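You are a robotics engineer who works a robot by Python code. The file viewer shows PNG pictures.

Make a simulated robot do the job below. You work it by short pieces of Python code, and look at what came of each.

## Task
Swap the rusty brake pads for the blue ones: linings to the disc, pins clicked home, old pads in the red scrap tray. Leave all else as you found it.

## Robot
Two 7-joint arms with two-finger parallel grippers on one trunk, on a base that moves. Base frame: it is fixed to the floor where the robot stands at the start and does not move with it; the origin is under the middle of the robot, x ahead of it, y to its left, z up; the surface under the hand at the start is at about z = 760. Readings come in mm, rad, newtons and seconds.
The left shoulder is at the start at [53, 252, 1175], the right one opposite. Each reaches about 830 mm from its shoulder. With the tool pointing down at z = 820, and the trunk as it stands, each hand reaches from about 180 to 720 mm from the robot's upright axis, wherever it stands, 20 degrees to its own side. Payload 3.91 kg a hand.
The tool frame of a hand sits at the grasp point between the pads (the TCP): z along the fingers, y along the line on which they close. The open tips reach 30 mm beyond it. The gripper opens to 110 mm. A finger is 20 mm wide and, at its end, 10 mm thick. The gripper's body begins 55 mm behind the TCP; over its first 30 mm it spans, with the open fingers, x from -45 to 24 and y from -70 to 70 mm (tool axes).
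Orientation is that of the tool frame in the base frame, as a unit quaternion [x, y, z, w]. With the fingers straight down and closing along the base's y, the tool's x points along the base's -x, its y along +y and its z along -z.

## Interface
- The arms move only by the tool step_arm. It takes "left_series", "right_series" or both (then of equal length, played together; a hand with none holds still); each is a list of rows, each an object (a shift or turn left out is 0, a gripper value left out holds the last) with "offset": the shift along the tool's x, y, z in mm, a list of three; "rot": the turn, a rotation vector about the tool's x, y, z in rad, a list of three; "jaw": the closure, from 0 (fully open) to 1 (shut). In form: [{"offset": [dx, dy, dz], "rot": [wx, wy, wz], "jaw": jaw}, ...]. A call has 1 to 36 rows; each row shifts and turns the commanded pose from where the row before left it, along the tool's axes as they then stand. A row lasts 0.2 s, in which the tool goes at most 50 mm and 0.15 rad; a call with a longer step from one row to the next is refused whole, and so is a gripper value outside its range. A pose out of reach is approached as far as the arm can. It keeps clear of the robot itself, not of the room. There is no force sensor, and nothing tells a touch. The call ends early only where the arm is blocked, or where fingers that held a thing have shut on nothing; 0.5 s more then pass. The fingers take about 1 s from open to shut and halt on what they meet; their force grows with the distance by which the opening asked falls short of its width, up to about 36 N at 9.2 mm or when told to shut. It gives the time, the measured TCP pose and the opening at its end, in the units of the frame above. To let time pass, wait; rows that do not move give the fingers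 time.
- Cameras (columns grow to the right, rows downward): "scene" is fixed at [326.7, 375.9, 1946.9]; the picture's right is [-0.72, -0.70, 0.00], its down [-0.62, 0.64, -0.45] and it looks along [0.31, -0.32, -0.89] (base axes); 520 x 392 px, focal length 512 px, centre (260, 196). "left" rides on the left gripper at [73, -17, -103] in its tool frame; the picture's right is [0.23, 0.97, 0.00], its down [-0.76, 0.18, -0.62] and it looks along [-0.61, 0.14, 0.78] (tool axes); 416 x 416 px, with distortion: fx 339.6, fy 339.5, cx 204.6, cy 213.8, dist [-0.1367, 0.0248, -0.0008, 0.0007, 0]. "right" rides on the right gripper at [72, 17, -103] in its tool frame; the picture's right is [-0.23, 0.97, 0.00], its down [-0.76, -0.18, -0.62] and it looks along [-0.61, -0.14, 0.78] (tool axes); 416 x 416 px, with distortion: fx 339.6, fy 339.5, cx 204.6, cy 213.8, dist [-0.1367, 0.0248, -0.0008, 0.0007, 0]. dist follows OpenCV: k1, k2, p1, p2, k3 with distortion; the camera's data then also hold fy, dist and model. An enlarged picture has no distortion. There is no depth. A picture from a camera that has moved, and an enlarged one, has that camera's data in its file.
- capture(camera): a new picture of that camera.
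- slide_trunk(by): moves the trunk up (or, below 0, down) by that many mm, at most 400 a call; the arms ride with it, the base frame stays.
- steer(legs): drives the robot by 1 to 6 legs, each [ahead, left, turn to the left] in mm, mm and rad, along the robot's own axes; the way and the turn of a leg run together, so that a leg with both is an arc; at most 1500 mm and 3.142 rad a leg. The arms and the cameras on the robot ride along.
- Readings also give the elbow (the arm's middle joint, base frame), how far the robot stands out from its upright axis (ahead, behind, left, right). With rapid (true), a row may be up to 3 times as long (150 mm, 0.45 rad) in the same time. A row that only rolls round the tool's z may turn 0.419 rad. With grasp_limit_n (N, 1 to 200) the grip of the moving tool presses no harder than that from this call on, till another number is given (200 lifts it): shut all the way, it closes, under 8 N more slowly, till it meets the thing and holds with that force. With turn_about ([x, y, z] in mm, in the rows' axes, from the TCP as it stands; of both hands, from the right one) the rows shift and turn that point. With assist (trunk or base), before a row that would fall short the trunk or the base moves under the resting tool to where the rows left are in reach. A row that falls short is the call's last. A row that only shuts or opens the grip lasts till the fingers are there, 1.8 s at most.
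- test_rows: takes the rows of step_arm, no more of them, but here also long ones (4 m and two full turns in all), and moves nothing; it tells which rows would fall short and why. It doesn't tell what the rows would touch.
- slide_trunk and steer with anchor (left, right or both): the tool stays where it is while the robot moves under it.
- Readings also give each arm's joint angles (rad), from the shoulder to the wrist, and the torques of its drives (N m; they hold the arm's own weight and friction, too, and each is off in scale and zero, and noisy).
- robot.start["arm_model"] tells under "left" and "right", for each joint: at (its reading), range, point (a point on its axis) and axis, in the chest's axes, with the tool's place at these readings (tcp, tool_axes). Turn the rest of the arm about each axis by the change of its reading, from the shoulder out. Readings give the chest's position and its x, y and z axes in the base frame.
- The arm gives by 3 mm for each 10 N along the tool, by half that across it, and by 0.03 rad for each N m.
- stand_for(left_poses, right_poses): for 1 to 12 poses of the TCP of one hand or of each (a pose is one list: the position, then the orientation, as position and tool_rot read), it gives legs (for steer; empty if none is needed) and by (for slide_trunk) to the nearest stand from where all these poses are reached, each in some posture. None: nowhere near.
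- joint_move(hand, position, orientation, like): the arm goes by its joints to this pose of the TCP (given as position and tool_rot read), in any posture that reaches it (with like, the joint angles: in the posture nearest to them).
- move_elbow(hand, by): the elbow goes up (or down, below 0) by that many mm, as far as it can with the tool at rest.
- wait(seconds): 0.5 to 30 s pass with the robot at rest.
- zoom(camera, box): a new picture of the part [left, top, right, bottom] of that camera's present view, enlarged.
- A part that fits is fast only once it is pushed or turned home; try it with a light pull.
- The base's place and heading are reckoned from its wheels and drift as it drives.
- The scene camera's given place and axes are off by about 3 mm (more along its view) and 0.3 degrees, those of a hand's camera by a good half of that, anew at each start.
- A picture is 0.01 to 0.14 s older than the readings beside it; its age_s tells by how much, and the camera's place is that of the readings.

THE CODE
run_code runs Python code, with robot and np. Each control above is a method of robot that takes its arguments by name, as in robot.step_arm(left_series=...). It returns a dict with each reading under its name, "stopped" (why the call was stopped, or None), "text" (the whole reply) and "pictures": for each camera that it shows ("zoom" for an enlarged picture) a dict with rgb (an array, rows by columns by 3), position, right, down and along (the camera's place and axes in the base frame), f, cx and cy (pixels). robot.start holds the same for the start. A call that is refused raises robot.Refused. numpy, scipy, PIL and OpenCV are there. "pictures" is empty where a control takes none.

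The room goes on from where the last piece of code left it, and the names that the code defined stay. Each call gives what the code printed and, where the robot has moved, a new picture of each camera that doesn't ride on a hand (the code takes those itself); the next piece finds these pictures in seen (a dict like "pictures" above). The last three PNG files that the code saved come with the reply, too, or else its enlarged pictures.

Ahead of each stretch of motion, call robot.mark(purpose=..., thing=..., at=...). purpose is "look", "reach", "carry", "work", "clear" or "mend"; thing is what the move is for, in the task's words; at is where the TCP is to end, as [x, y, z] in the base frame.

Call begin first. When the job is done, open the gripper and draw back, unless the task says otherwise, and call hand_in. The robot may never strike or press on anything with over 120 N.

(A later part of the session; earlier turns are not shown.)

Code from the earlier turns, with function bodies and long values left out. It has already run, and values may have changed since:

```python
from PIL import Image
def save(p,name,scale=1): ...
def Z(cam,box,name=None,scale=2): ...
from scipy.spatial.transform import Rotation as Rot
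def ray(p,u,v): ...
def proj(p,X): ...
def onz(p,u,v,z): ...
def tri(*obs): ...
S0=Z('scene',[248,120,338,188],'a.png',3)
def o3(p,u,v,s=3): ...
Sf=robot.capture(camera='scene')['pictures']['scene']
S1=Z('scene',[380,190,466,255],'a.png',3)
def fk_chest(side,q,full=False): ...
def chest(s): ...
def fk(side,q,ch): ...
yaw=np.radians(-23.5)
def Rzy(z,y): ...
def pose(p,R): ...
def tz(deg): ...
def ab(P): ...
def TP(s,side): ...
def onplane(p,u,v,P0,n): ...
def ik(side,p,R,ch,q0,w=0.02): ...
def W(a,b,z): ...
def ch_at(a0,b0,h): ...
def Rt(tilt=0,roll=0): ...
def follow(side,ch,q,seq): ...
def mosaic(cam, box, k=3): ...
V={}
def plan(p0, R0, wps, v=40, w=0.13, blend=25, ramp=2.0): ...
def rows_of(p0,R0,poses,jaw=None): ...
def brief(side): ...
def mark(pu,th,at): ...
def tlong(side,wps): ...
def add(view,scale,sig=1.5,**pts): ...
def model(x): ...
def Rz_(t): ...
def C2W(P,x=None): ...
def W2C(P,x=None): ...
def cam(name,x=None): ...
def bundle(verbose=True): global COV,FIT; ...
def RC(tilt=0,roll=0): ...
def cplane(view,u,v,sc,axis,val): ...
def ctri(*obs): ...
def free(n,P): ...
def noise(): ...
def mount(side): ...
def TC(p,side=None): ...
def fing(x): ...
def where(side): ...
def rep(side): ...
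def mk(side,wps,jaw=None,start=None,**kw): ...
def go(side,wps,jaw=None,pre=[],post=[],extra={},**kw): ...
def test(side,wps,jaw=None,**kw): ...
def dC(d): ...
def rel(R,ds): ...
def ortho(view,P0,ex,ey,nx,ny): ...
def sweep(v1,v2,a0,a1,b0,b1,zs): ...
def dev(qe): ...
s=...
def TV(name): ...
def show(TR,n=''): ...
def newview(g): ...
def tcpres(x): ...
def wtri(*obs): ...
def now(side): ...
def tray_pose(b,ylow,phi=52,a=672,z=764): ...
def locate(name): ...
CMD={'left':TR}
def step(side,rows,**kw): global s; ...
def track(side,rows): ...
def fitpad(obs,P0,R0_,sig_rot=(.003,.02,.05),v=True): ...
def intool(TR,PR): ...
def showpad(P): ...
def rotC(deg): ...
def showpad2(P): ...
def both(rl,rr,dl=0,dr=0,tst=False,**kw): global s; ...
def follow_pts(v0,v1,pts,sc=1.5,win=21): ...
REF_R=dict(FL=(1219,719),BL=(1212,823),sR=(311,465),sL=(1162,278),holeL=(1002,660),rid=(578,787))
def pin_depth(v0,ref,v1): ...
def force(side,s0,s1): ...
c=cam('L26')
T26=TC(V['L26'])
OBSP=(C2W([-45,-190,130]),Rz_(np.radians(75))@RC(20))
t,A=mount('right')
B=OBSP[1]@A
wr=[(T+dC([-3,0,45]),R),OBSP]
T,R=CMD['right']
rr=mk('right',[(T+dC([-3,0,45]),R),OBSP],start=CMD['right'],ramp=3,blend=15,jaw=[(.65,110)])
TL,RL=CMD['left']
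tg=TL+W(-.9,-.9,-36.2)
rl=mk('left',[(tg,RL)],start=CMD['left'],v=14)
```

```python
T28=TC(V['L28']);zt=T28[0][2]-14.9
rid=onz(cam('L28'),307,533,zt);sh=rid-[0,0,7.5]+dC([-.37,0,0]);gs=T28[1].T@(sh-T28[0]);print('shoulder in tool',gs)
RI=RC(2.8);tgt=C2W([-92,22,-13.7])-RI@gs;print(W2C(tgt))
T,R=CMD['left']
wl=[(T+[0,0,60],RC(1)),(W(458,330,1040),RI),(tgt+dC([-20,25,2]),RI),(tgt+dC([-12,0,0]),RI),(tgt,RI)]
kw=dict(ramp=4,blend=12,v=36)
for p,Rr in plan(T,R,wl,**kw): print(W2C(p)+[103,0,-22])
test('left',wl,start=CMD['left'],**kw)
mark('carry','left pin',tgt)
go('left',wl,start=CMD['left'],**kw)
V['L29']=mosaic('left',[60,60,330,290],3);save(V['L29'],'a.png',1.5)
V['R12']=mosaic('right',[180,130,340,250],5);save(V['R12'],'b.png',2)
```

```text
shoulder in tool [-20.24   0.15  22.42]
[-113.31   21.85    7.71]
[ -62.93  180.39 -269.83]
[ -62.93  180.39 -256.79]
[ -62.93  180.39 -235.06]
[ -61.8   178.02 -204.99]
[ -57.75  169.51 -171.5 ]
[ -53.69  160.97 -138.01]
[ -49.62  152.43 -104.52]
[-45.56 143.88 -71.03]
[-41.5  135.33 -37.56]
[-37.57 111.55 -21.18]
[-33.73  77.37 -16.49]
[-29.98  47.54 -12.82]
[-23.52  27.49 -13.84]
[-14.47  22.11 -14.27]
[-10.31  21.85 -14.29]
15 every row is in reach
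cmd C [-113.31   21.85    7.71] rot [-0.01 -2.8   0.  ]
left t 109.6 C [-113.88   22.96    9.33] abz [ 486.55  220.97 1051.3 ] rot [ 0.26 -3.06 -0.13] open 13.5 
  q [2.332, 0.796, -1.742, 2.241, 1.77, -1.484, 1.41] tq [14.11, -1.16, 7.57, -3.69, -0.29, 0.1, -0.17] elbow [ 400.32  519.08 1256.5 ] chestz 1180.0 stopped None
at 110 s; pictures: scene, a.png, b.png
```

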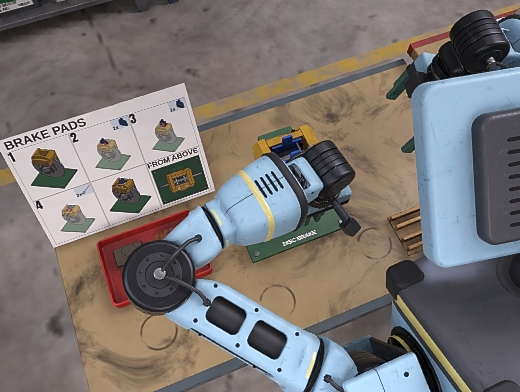

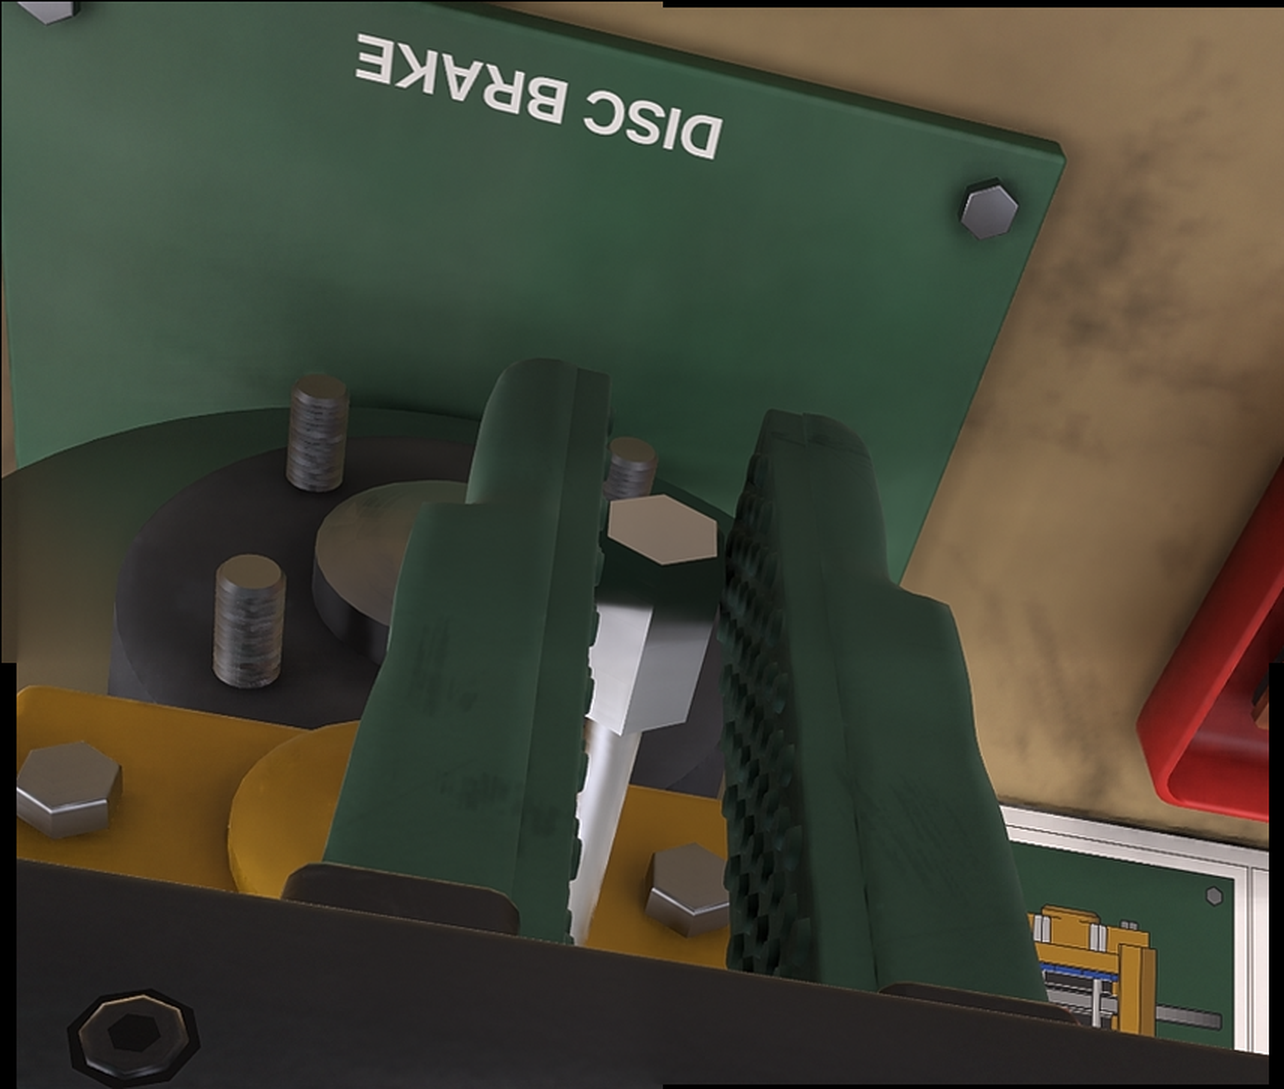

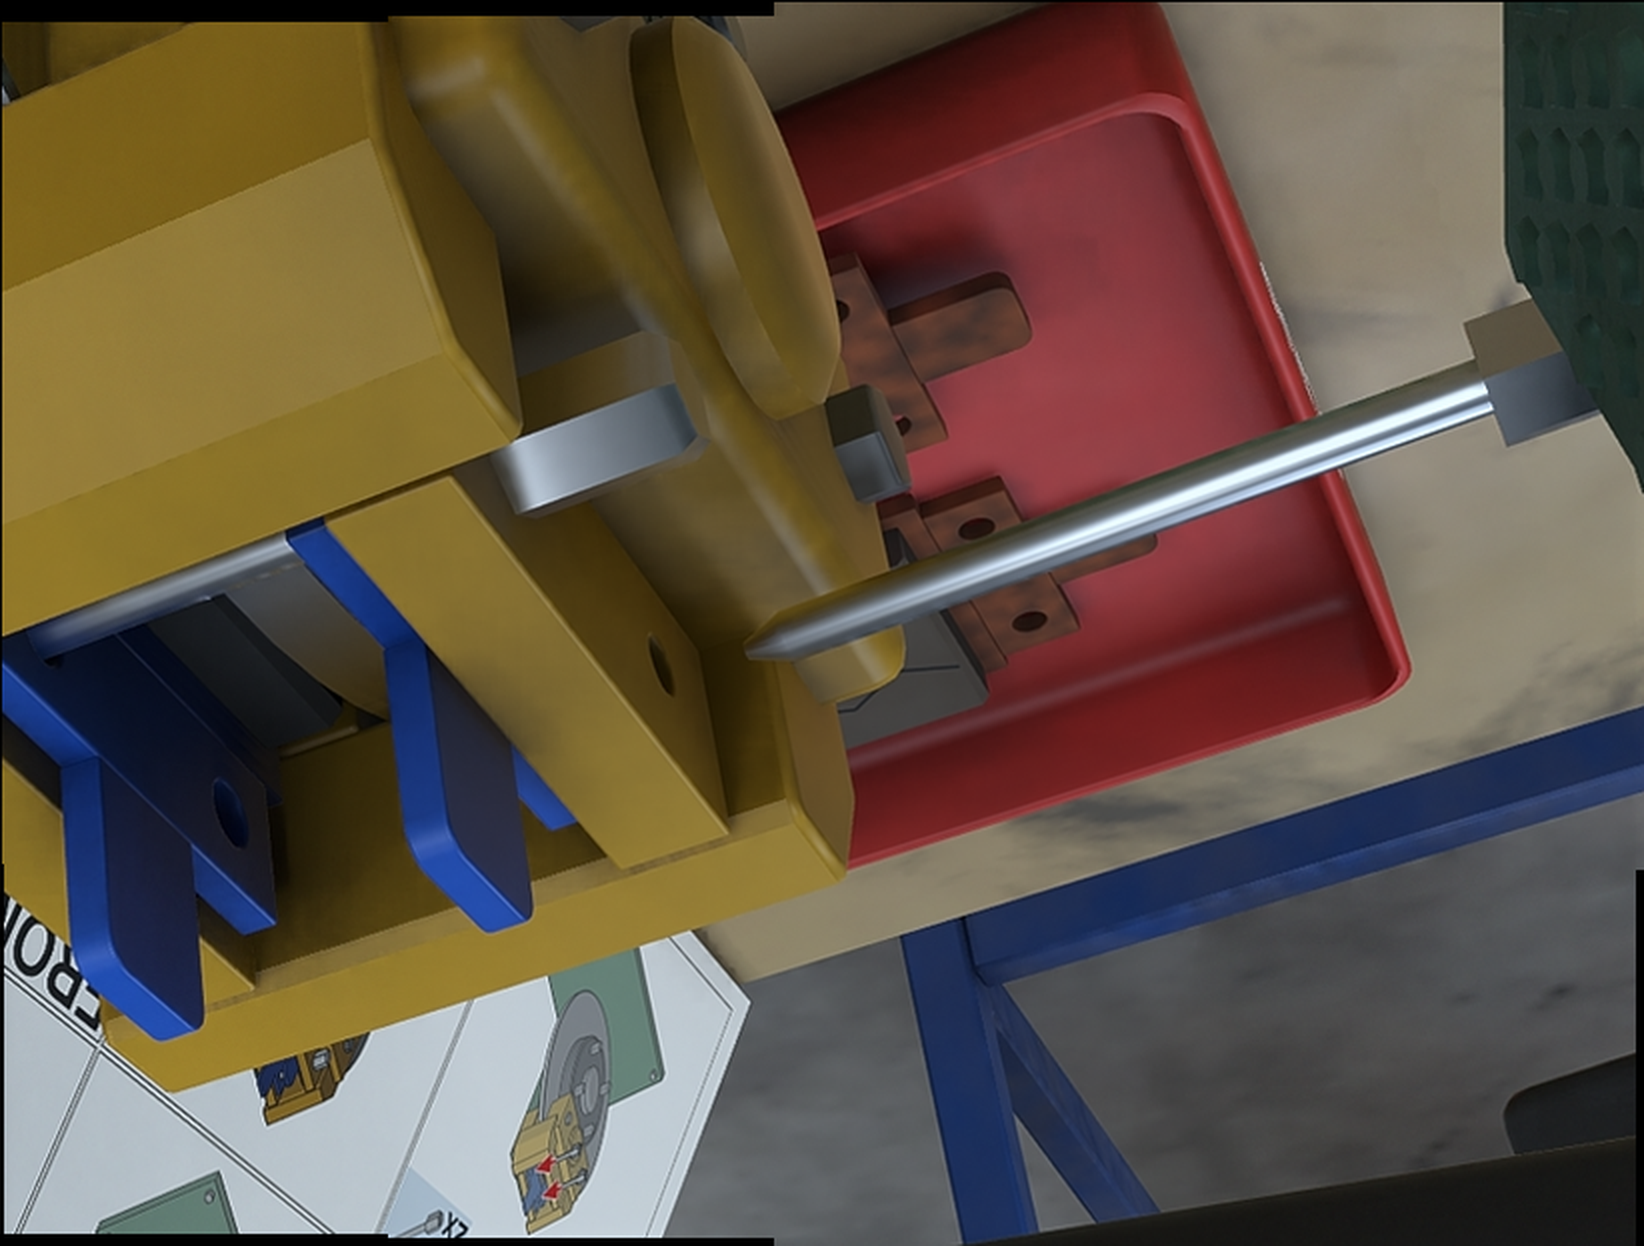

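```python
add('R12',2,FL=(727,834),BL=(622,869),FR=(453,476),BR=(324,522),holeL=(662,665),rFL=(255,990));locate('R12')
add('L29',1.5,boFL=(988,210),tD=(715,159),tE=(356,76),sR=(53,839),sL=(691,937));T29=locate('L29');T6L=locate('L6')
shp=W2C(T29[0]+T29[1]@gs);ax=(T29[1]@T28[1].T@dC([np.cos(.049),0,-np.sin(.049)]))@Rz_(yaw+FIT['cyaw']);print('pred shoulder',shp,'tip',shp+82*ax)
print('ridge',ctri(('L29',621,735,1.5),('R12',1507,446,2)))
for bb in(22,23,24): print(bb,'tip',cplane('R12',746,646,2,1,bb),'root',cplane('R12',1484,387,2,1,bb))
print('edge now',cplane('L29',640,734,1.5,2,-12.5),cplane('L29',586,945,1.5,2,-12.5),' at extraction',cplane('L6',644,717,1.5,2,-12.5),cplane('L6',585,945,1.5,2,-12.5))
print('hole',cplane('R12',662,665,2,1,22),'far pad hole',cplane('R12',231,812,2,1,22))
```

```text
[ 1.8  0.  -1.2  0.4 -1.1 -0.2  1.5  0.5 -1.3  0.2  0.7 -1.3]
R12 C [ -42.97 -188.78  131.74] rot [ 12.9  -17.17  74.18]
[ 0.7  0.9 -0.1  0.4 -0.3 -0.2  0.3  0.2 -0.5 -1.4]
L29 C [-114.02   23.02    8.49] rot [ 0.27 -3.07 -0.14]
[ 0.6 -0.1  1.5  1.5 -2.6 -1.1 -0.4  0.  -0.   0.2]
L6 C [-116.04   20.33    9.76] rot [-0.02 -3.33 -0.16]
pred shoulder [-92.62  23.23 -12.82] tip [-10.62  22.81 -12.53]
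ridge (array([-91.65,  23.28,  -6.12]), array([0.25, 0.25]))
22 tip [-10.11  22.   -12.41] root [-91.24  22.   -12.91]
23 tip [ -9.85  23.   -13.12] root [-91.25  23.   -13.62]
24 tip [ -9.6   24.   -13.83] root [-91.26  24.   -14.33]
edge now [-86.94  25.93 -12.5 ] [-52.54  26.47 -12.5 ]  at extraction [-90.08  23.25 -12.5 ] [-52.63  23.76 -12.5 ]
hole [ -0.23  22.   -13.72] far pad hole [ 54.63  22.   -14.03]
at 110 s; pictures: none, as the robot has not moved
```

```python
mark('work','left pin',C2W([-22.5,22,8.3]))
R=CMD['left'][1];R2=rotC([0,0.25,0])@R
r0=rel(R,[[2,-1.2,0]])[0];r0['rot']=Rot.from_matrix(R.T@R2).as_rotvec().tolist()
step('left',[r0]+rel(R2,[[d,0,0] for d in (4,5,5,6,7,8,8,6,3)]))
V['L30']=mosaic('left',[60,60,330,290],3);save(V['L30'],'a.png',1)
V['R13']=mosaic('right',[140,130,300,250],5);save(V['R13'],'b.png',2)
print(1000*force('left',V['L29']['state'],s))
```

```text
cmd C [-59.31  20.65   7.71] rot [-0.01 -2.55  0.  ]
left t 112.0 C [-63.01  20.65   7.85] abz [ 537.41  218.46 1049.82] rot [ 0.41 -2.58 -0.1 ] open 13.5 
  q [2.288, 0.737, -1.738, 2.046, 1.756, -1.501, 1.278] tq [16.58, -1.03, 8.8, -5.75, -1.42, 0.43, -0.16] elbow [ 415.27  503.01 1251.  ] chestz 1182.3 stopped None
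[5.48 0.01 3.31]
at 112 s; pictures: scene, a.png, b.png
```

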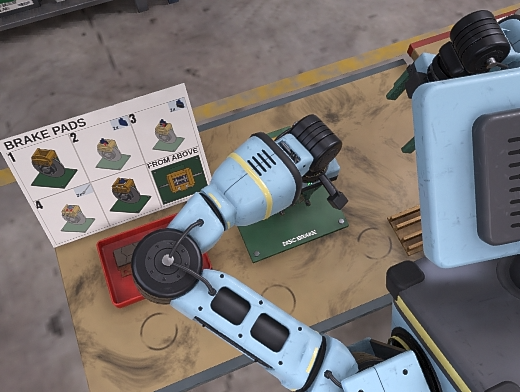

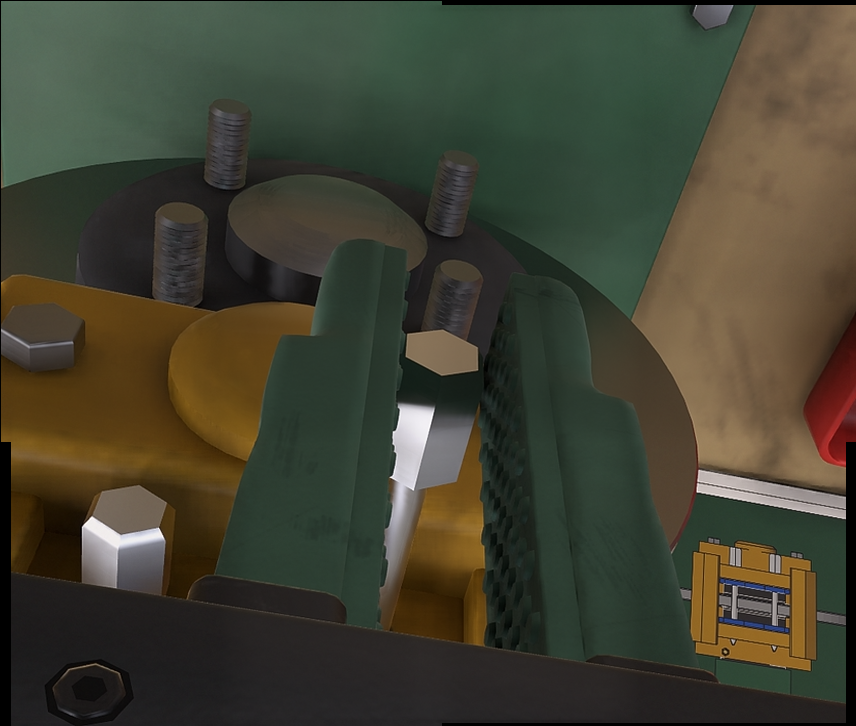

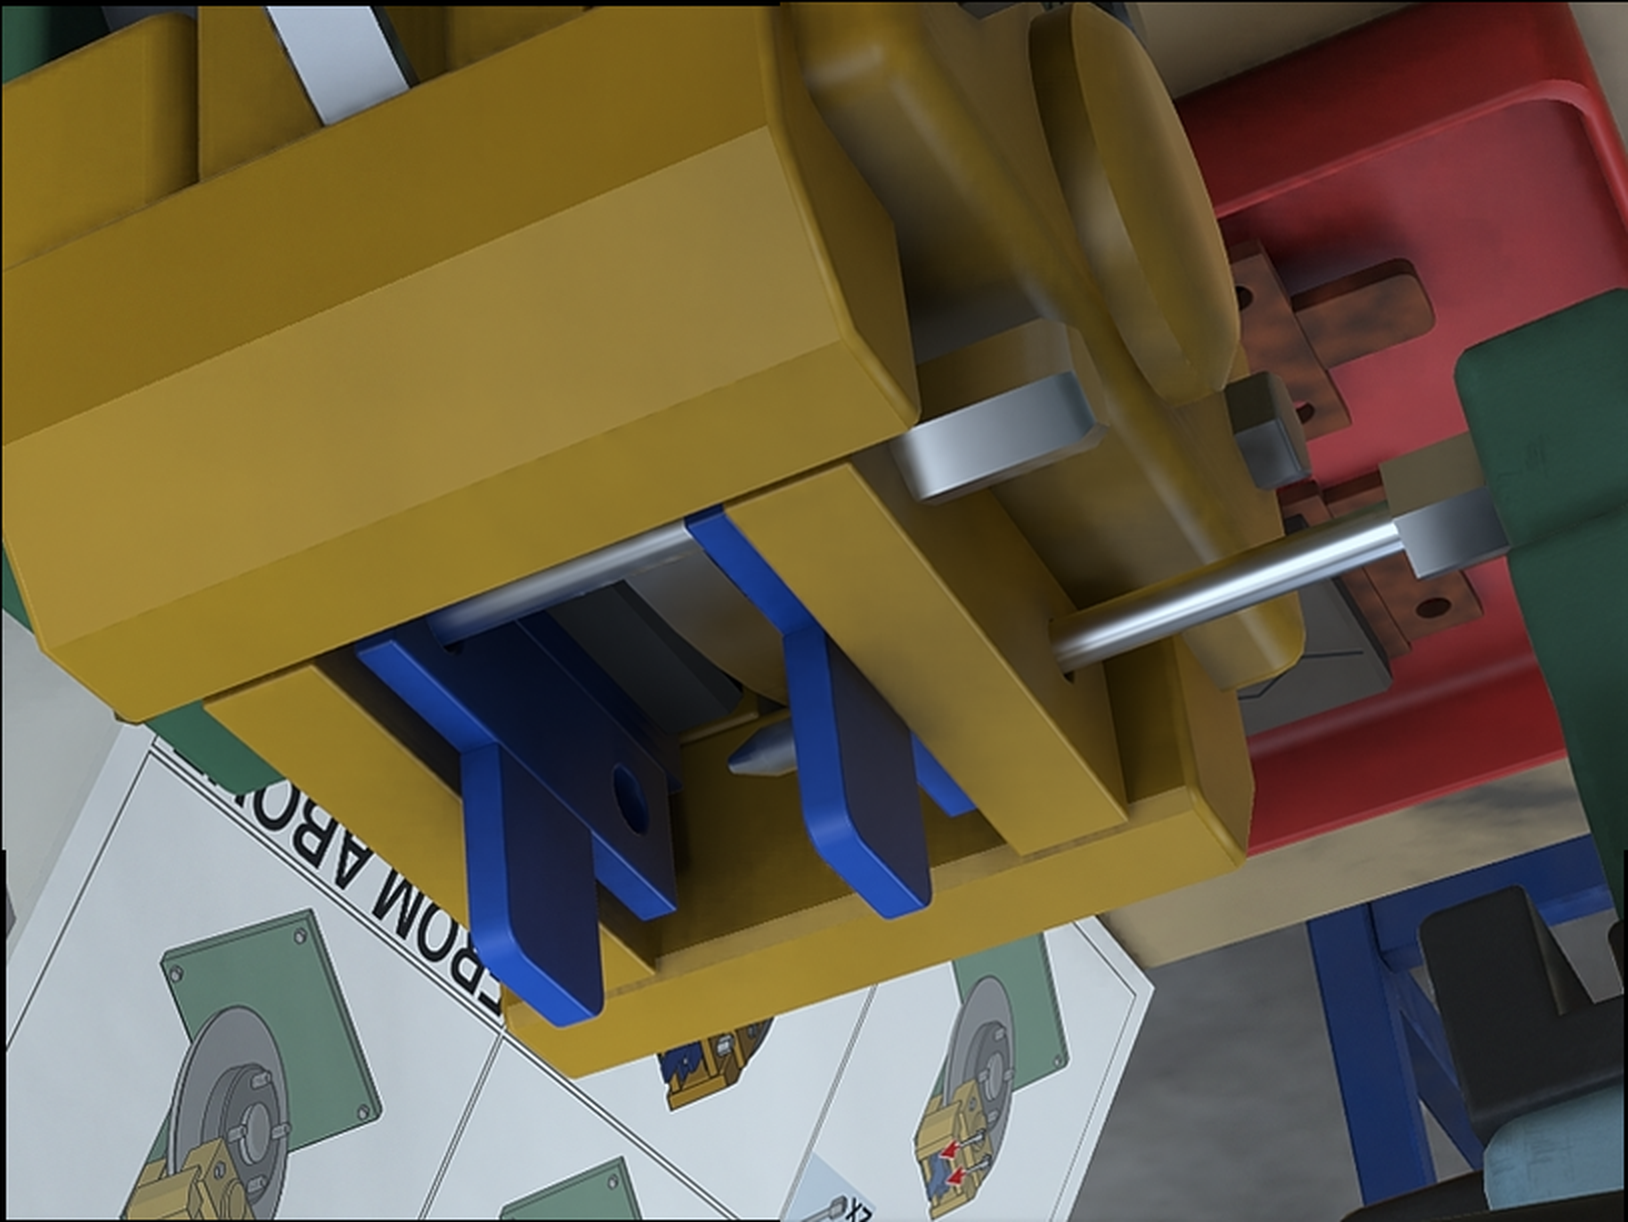

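```python
R=CMD['left'][1]
step('left',rel(R,[[3,.5,0]]+[[d,0,0] for d in (5,5,5,5,5,5,4,3,2.3)]))
V['L31']=mosaic('left',[60,60,330,290],3);save(V['L31'],'a.png',1.5)
V['R14']=mosaic('right',[140,130,300,250],5);save(V['R14'],'b.png',2)
print(1000*force('left',V['L3']['state'],s))
```

```text
cmd C [-17.01  21.15   7.71] rot [-0.01 -2.55  0.  ]
left t 114.3 C [-22.62  22.23   8.45] abz [ 577.8   219.89 1050.43] rot [ 0.37 -2.07 -0.31] open 13.5 
  q [2.276, 0.684, -1.756, 1.881, 1.763, -1.503, 1.161] tq [18.58, -0.23, 9.12, -6.75, -2.36, 1.01, -0.06] elbow [ 423.95  489.55 1251.2 ] chestz 1182.5 stopped None
[11.1  -0.04 -0.82]
at 114 s; pictures: scene, a.png, b.png
```

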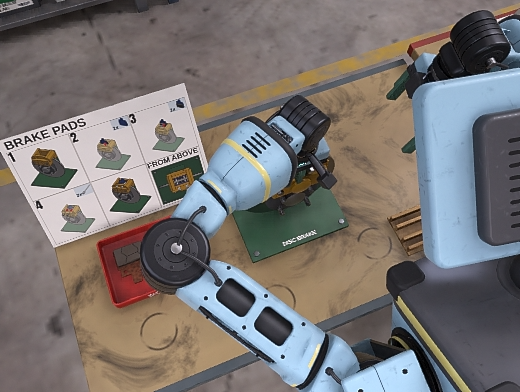

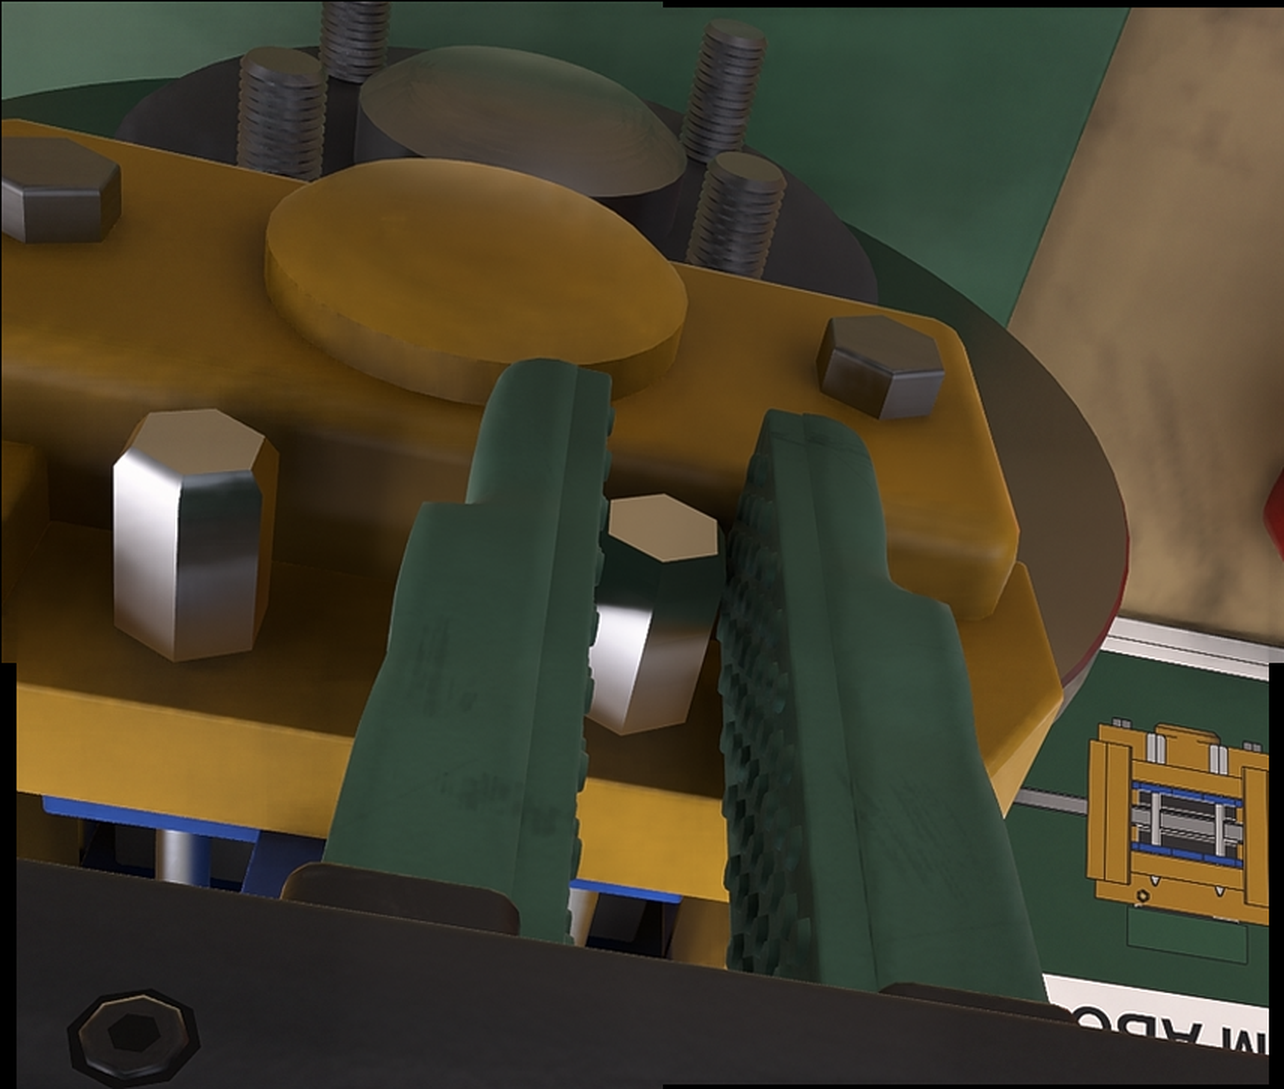

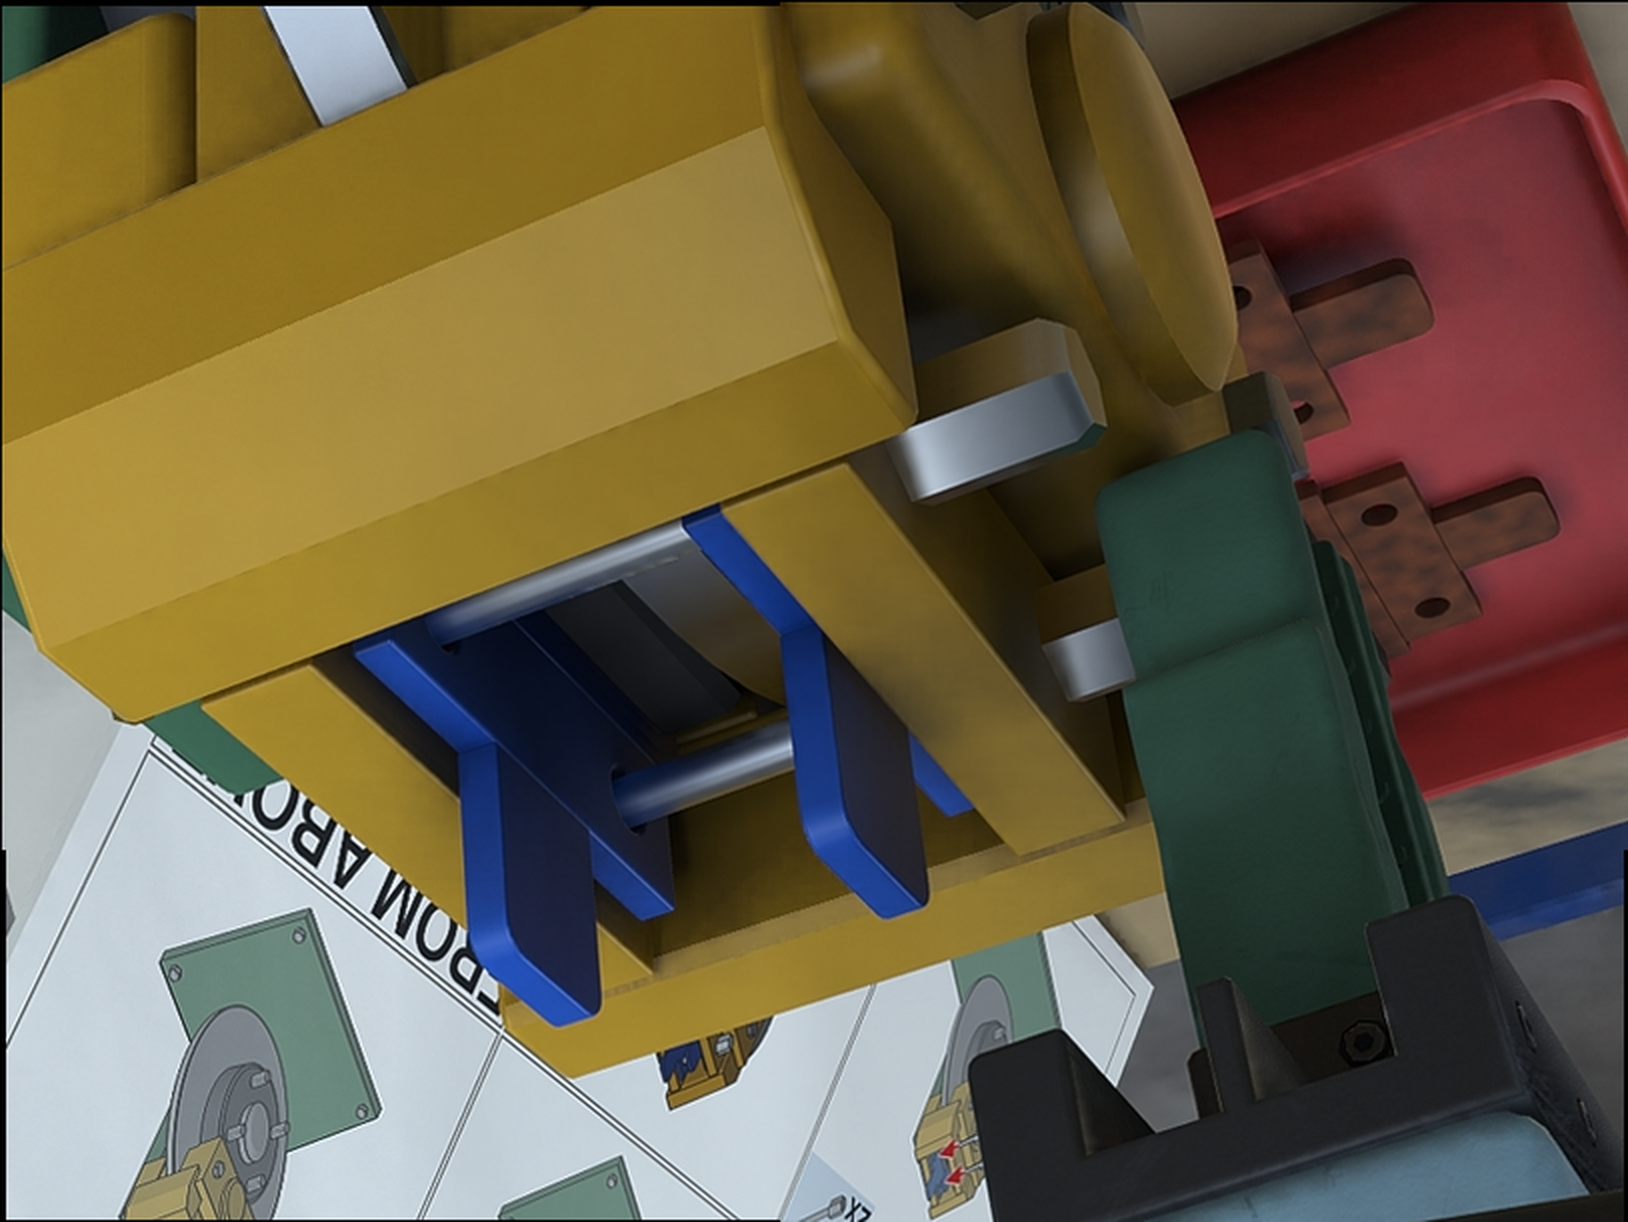

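```python
REF=dict(FL=(1124,820),BL=(1020,855),FR=(848,463),BR=(720,507),rFL=(653,974),rFR=(311,665),rBR=(202,708),L=(1074,702),Rr=(920,504))
def depths(v):
    p=follow_pts('R14',v,REF,sc=2) if v!='R14' else dict(REF);l=p.pop('L');r=p.pop('Rr');add(v,2,**p);locate(v);print('ridge L',cplane(v,*l,2,1,22),'R',cplane(v,*r,2,1,-21.4),'force',1000*force('left',V['L3']['state'],V[v]['state']))
depths('R14')
step('left',rel(R,[[2,0,0],[2,0,0]]))
V['R15']=mosaic('right',[140,130,300,250],5);depths('R15')
step('left',rel(R,[[-4,0,0],[-4.5,0,0],[-2.5,0,0],[-1.2,0,0]]))
V['R16']=mosaic('right',[140,130,300,250],5);depths('R16');save(V['R16'],'b.png',1.5)
```

```text
[ 1.3 -0.2 -2.1  0.2 -1.2 -0.   1.1  2.   0.6 -0.4  0.2 -0.2 -0.3 -1.2]
R14 C [ -44.33 -188.99  131.93] rot [ 12.95 -17.21  74.15]
ridge L [-1.05 22.   -6.42] R [ -1.09 -21.4   -5.78] force [11.1  -0.04 -0.82]
cmd C [-13.01  21.15   7.71] rot [-0.01 -2.55  0.  ]
left t 114.8 C [-21.83  21.75   8.84] abz [ 578.59  219.41 1050.82] rot [ 0.51 -1.86 -0.32] open 13.5 
  q [2.272, 0.677, -1.754, 1.869, 1.766, -1.508, 1.154] tq [20.13, -0.01, 9.81, -8.91, -3.66, 1.88, -0.2] elbow [ 429.3   486.54 1250.6 ] chestz 1180.7 stopped None
[ 1.3  0.  -2.2  0.2 -1.   0.   1.6  1.8  0.7 -0.6 -0.1 -0.1 -0.5 -1.2]
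R15 C [ -45.77 -189.03  132.58] rot [ 12.91 -17.25  74.19]
ridge L [-1.03 22.   -6.4 ] R [ -1.02 -21.4   -5.78] force [18.42 -1.23 -0.41]
cmd C [-25.21  21.15   7.71] rot [-0.01 -2.55  0.  ]
left t 115.7 C [-22.56  22.11   8.41] abz [ 577.87  219.76 1050.39] rot [ 0.17 -2.98 -0.19] open 13.5 
  q [2.276, 0.693, -1.751, 1.904, 1.747, -1.496, 1.18] tq [17.18, -1.02, 8.4, -1.84, 0.56, -0.23, -0.09] elbow [ 422.51  490.12 1251.2 ] chestz 1181.2 stopped None
[ 1.9  0.3 -1.7  0.3 -1.4 -0.3  0.6  1.8  1.3  0.1  0.3 -0.4 -0.4 -1.4]
R16 C [ -42.26 -188.83  131.28] rot [ 12.93 -17.11  74.08]
ridge L [-1.06 22.   -6.51] R [ -1.11 -21.4   -5.77] force [-4.15 -0.01  0.57]
at 116 s; pictures: scene, b.png
```

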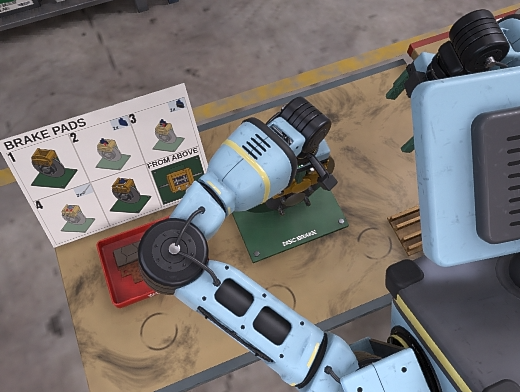

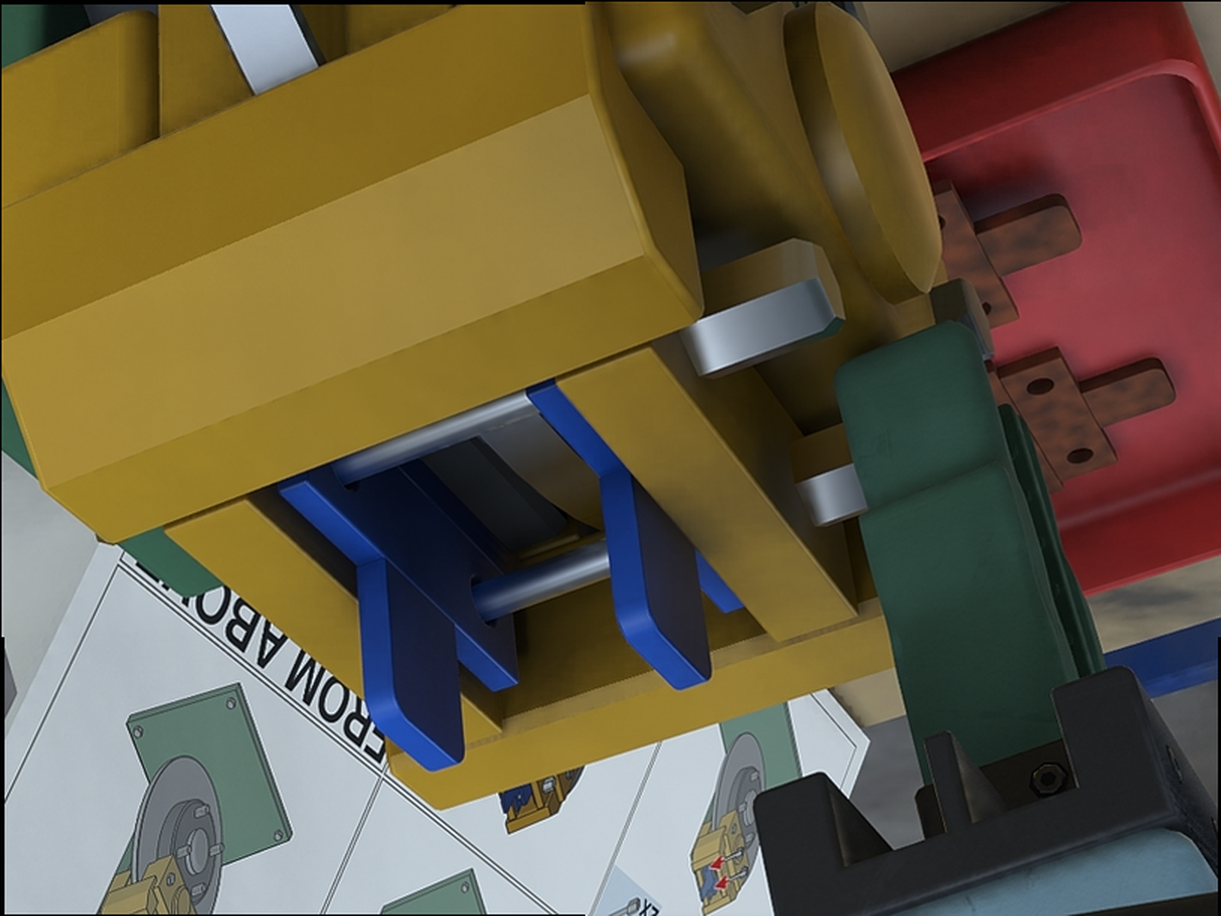

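```python
END=W(510,450,1160)
mark('clear','left pin',END)
step('left',[dict(rel(R,[[2,0,0]])[0],jaw=1-30/110),{}])
V['L32']=mosaic('left',[60,60,330,290],3)
T,R=CMD['left']
go('left',[(T+dC([-4,0,50]),R),(END,R)],start=CMD['left'],ramp=3,blend=15,jaw=[(.55,110)])
SE=Z('scene',[248,120,338,188])
Image.fromarray(np.hstack([S0['rgb'],SE['rgb']])).resize((2080,784),Image.LANCZOS).save('a.png')
V['SE']=dict(SE,cam='scene',grp='S')
ref=dict(pinLend=(762,1005),pinRend=(1102,882),pinLr=(697,860),pinRr=(1036,740),FL=(567,877),FR=(1164,663))
print({k:np.round(np.array(v)-ref[k],1).tolist() for k,v in follow_pts('S0','SE',ref,sc=3).items()},'px at ~8 px/mm')
Se=robot.capture(camera='scene')['pictures']['scene']
Image.fromarray(np.hstack([Sf['rgb'],Se['rgb']])).resize((2080,784),Image.LANCZOS).save('b.png')
Image.fromarray(np.hstack([S1['rgb'],Z('scene',[380,190,466,255])['rgb'],Z('scene',[80,200,230,313])['rgb']])).save('c.png')
```

```text
cmd C [-23.21  21.15   7.71] rot [-0.01 -2.55  0.  ]
left t 116.1 C [-24.45  20.76  10.21] abz [ 575.97  218.42 1052.19] rot [ 0.19 -3.01 -0.18] open 30.5 
  q [2.278, 0.693, -1.749, 1.906, 1.749, -1.497, 1.182] tq [18.09, -1.63, 8.59, -4.0, -0.15, -0.06, -0.18] elbow [ 423.65  491.5  1251.9 ] chestz 1182.8 stopped None
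cmd C [-91.31 252.08 118.02] rot [-0.01 -2.55  0.  ]
left t 118.8 C [-91.47 252.6  120.1 ] abz [ 509.84  450.52 1162.07] rot [-0.24 -2.81 -0.27] open 109.8 
  q [2.499, 1.288, -1.634, 1.937, 1.852, -1.89, 0.682] tq [11.54, -6.82, 7.58, -3.68, -0.19, -0.01, -0.18] elbow [ 266.71  611.68 1235.9 ] chestz 1181.4 stopped None
{'pinLend': [0.8, -3.2], 'pinRend': [-6.5, -0.7], 'pinLr': [-0.8, -0.0], 'pinRr': [-1.7, 0.8], 'FL': [0.0, -0.1], 'FR': [-0.0, -0.0]} px at ~8 px/mm
at 119 s; pictures: scene, c.png
```

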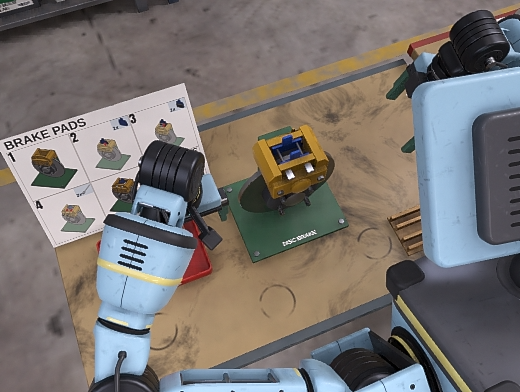

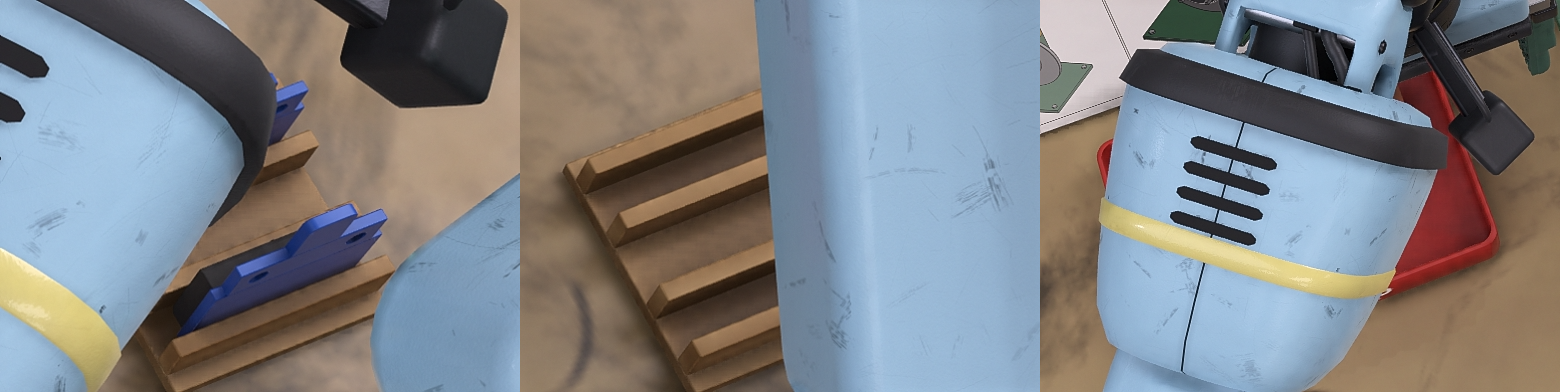

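```python
Image.fromarray(np.hstack([S0['rgb'],SE['rgb']])).resize((1664,627),Image.LANCZOS).save('a.png')
save(robot.capture(camera='left')['pictures']['left'],'b.png',2)
save(mosaic('right',[140,110,340,260],3),'c.png',2)
```

```text
at 119 s; pictures: a.png, b.png, c.png
```

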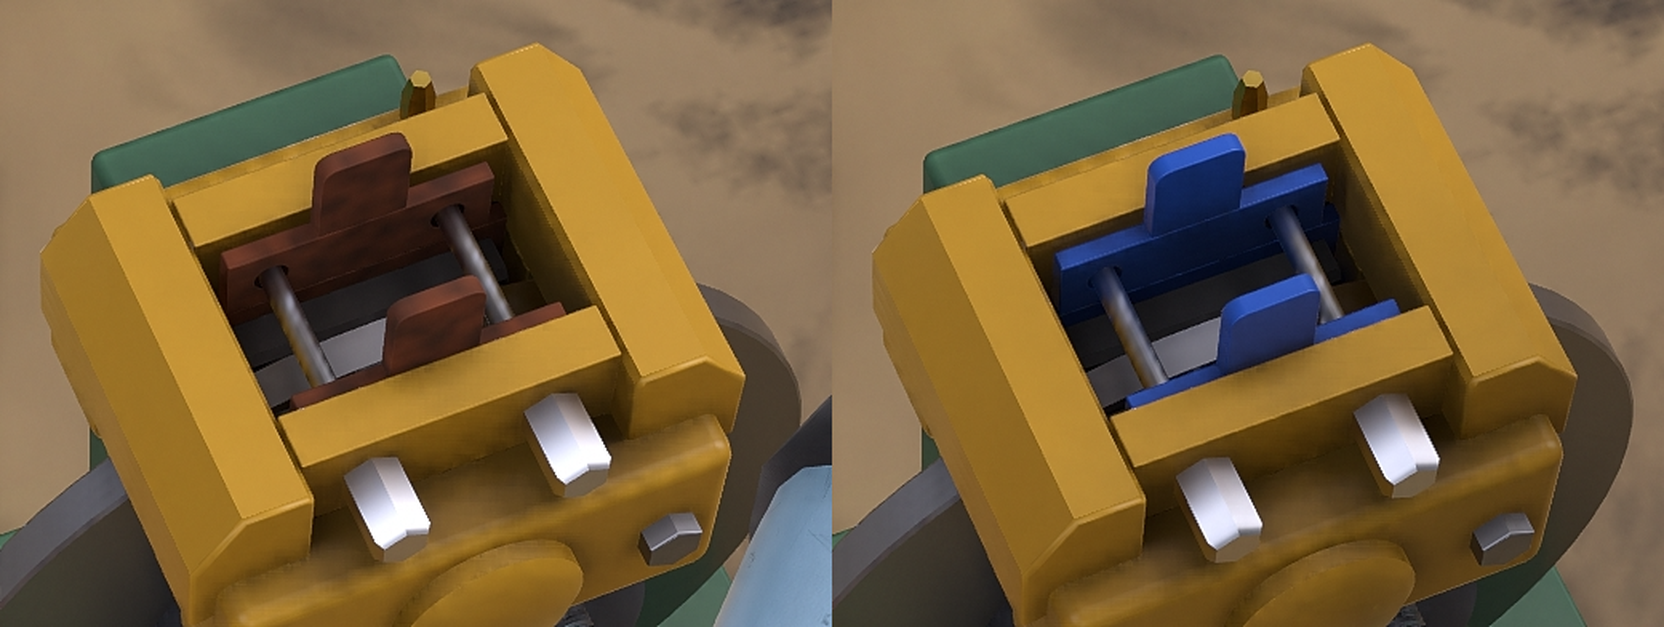

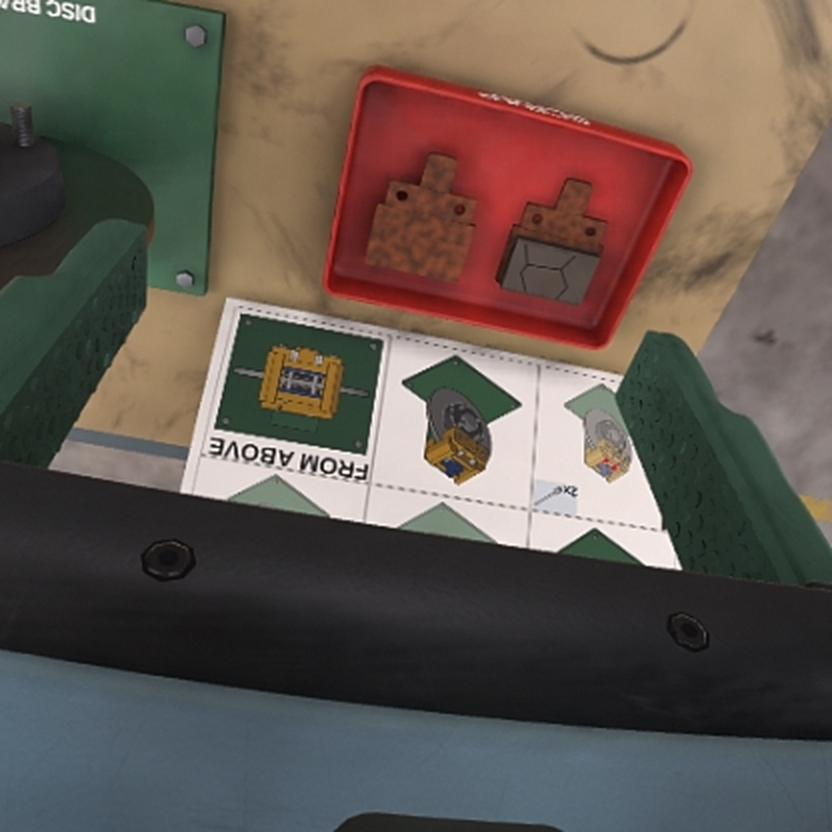

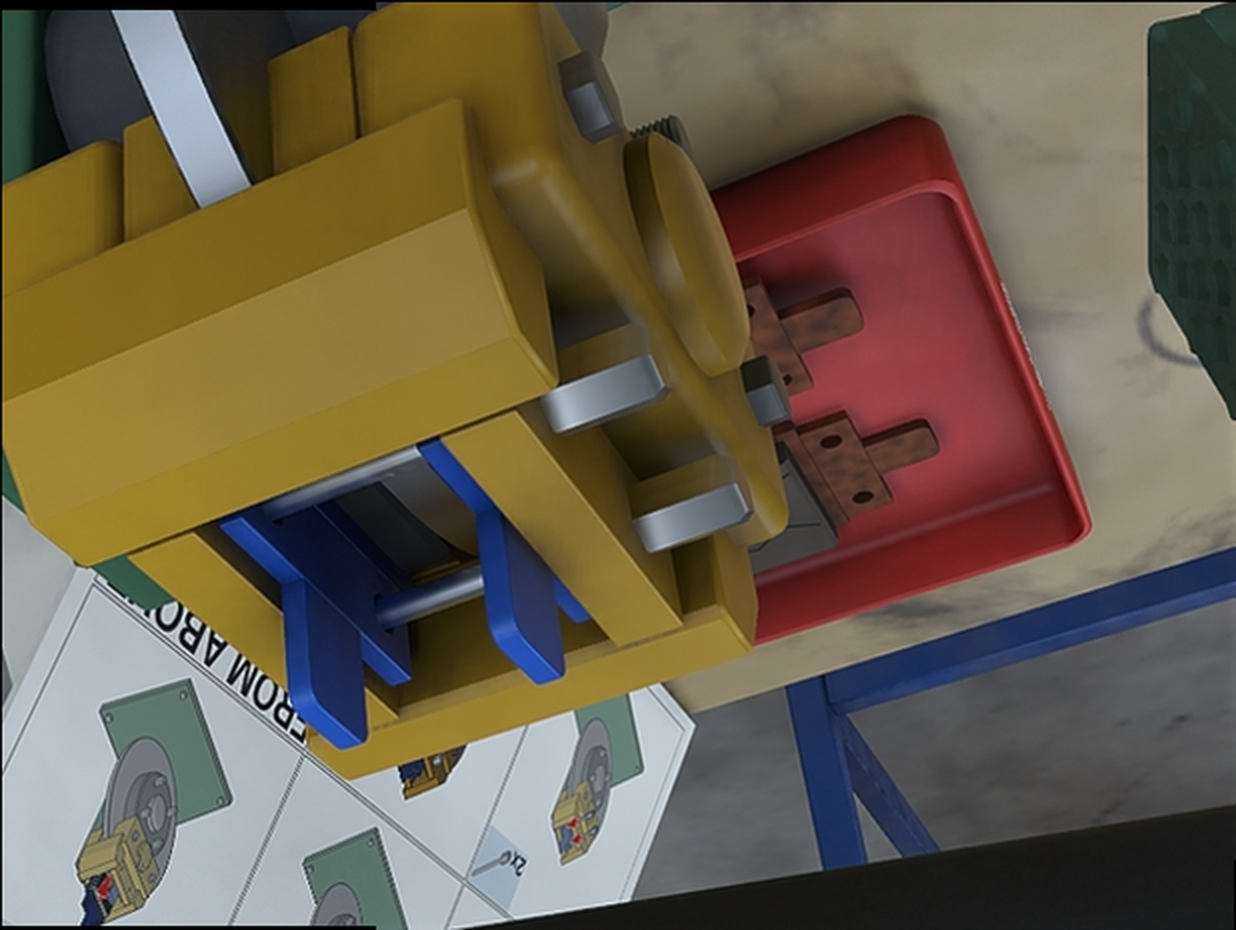

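Request:
hand_in()

```text
Handed in.
```

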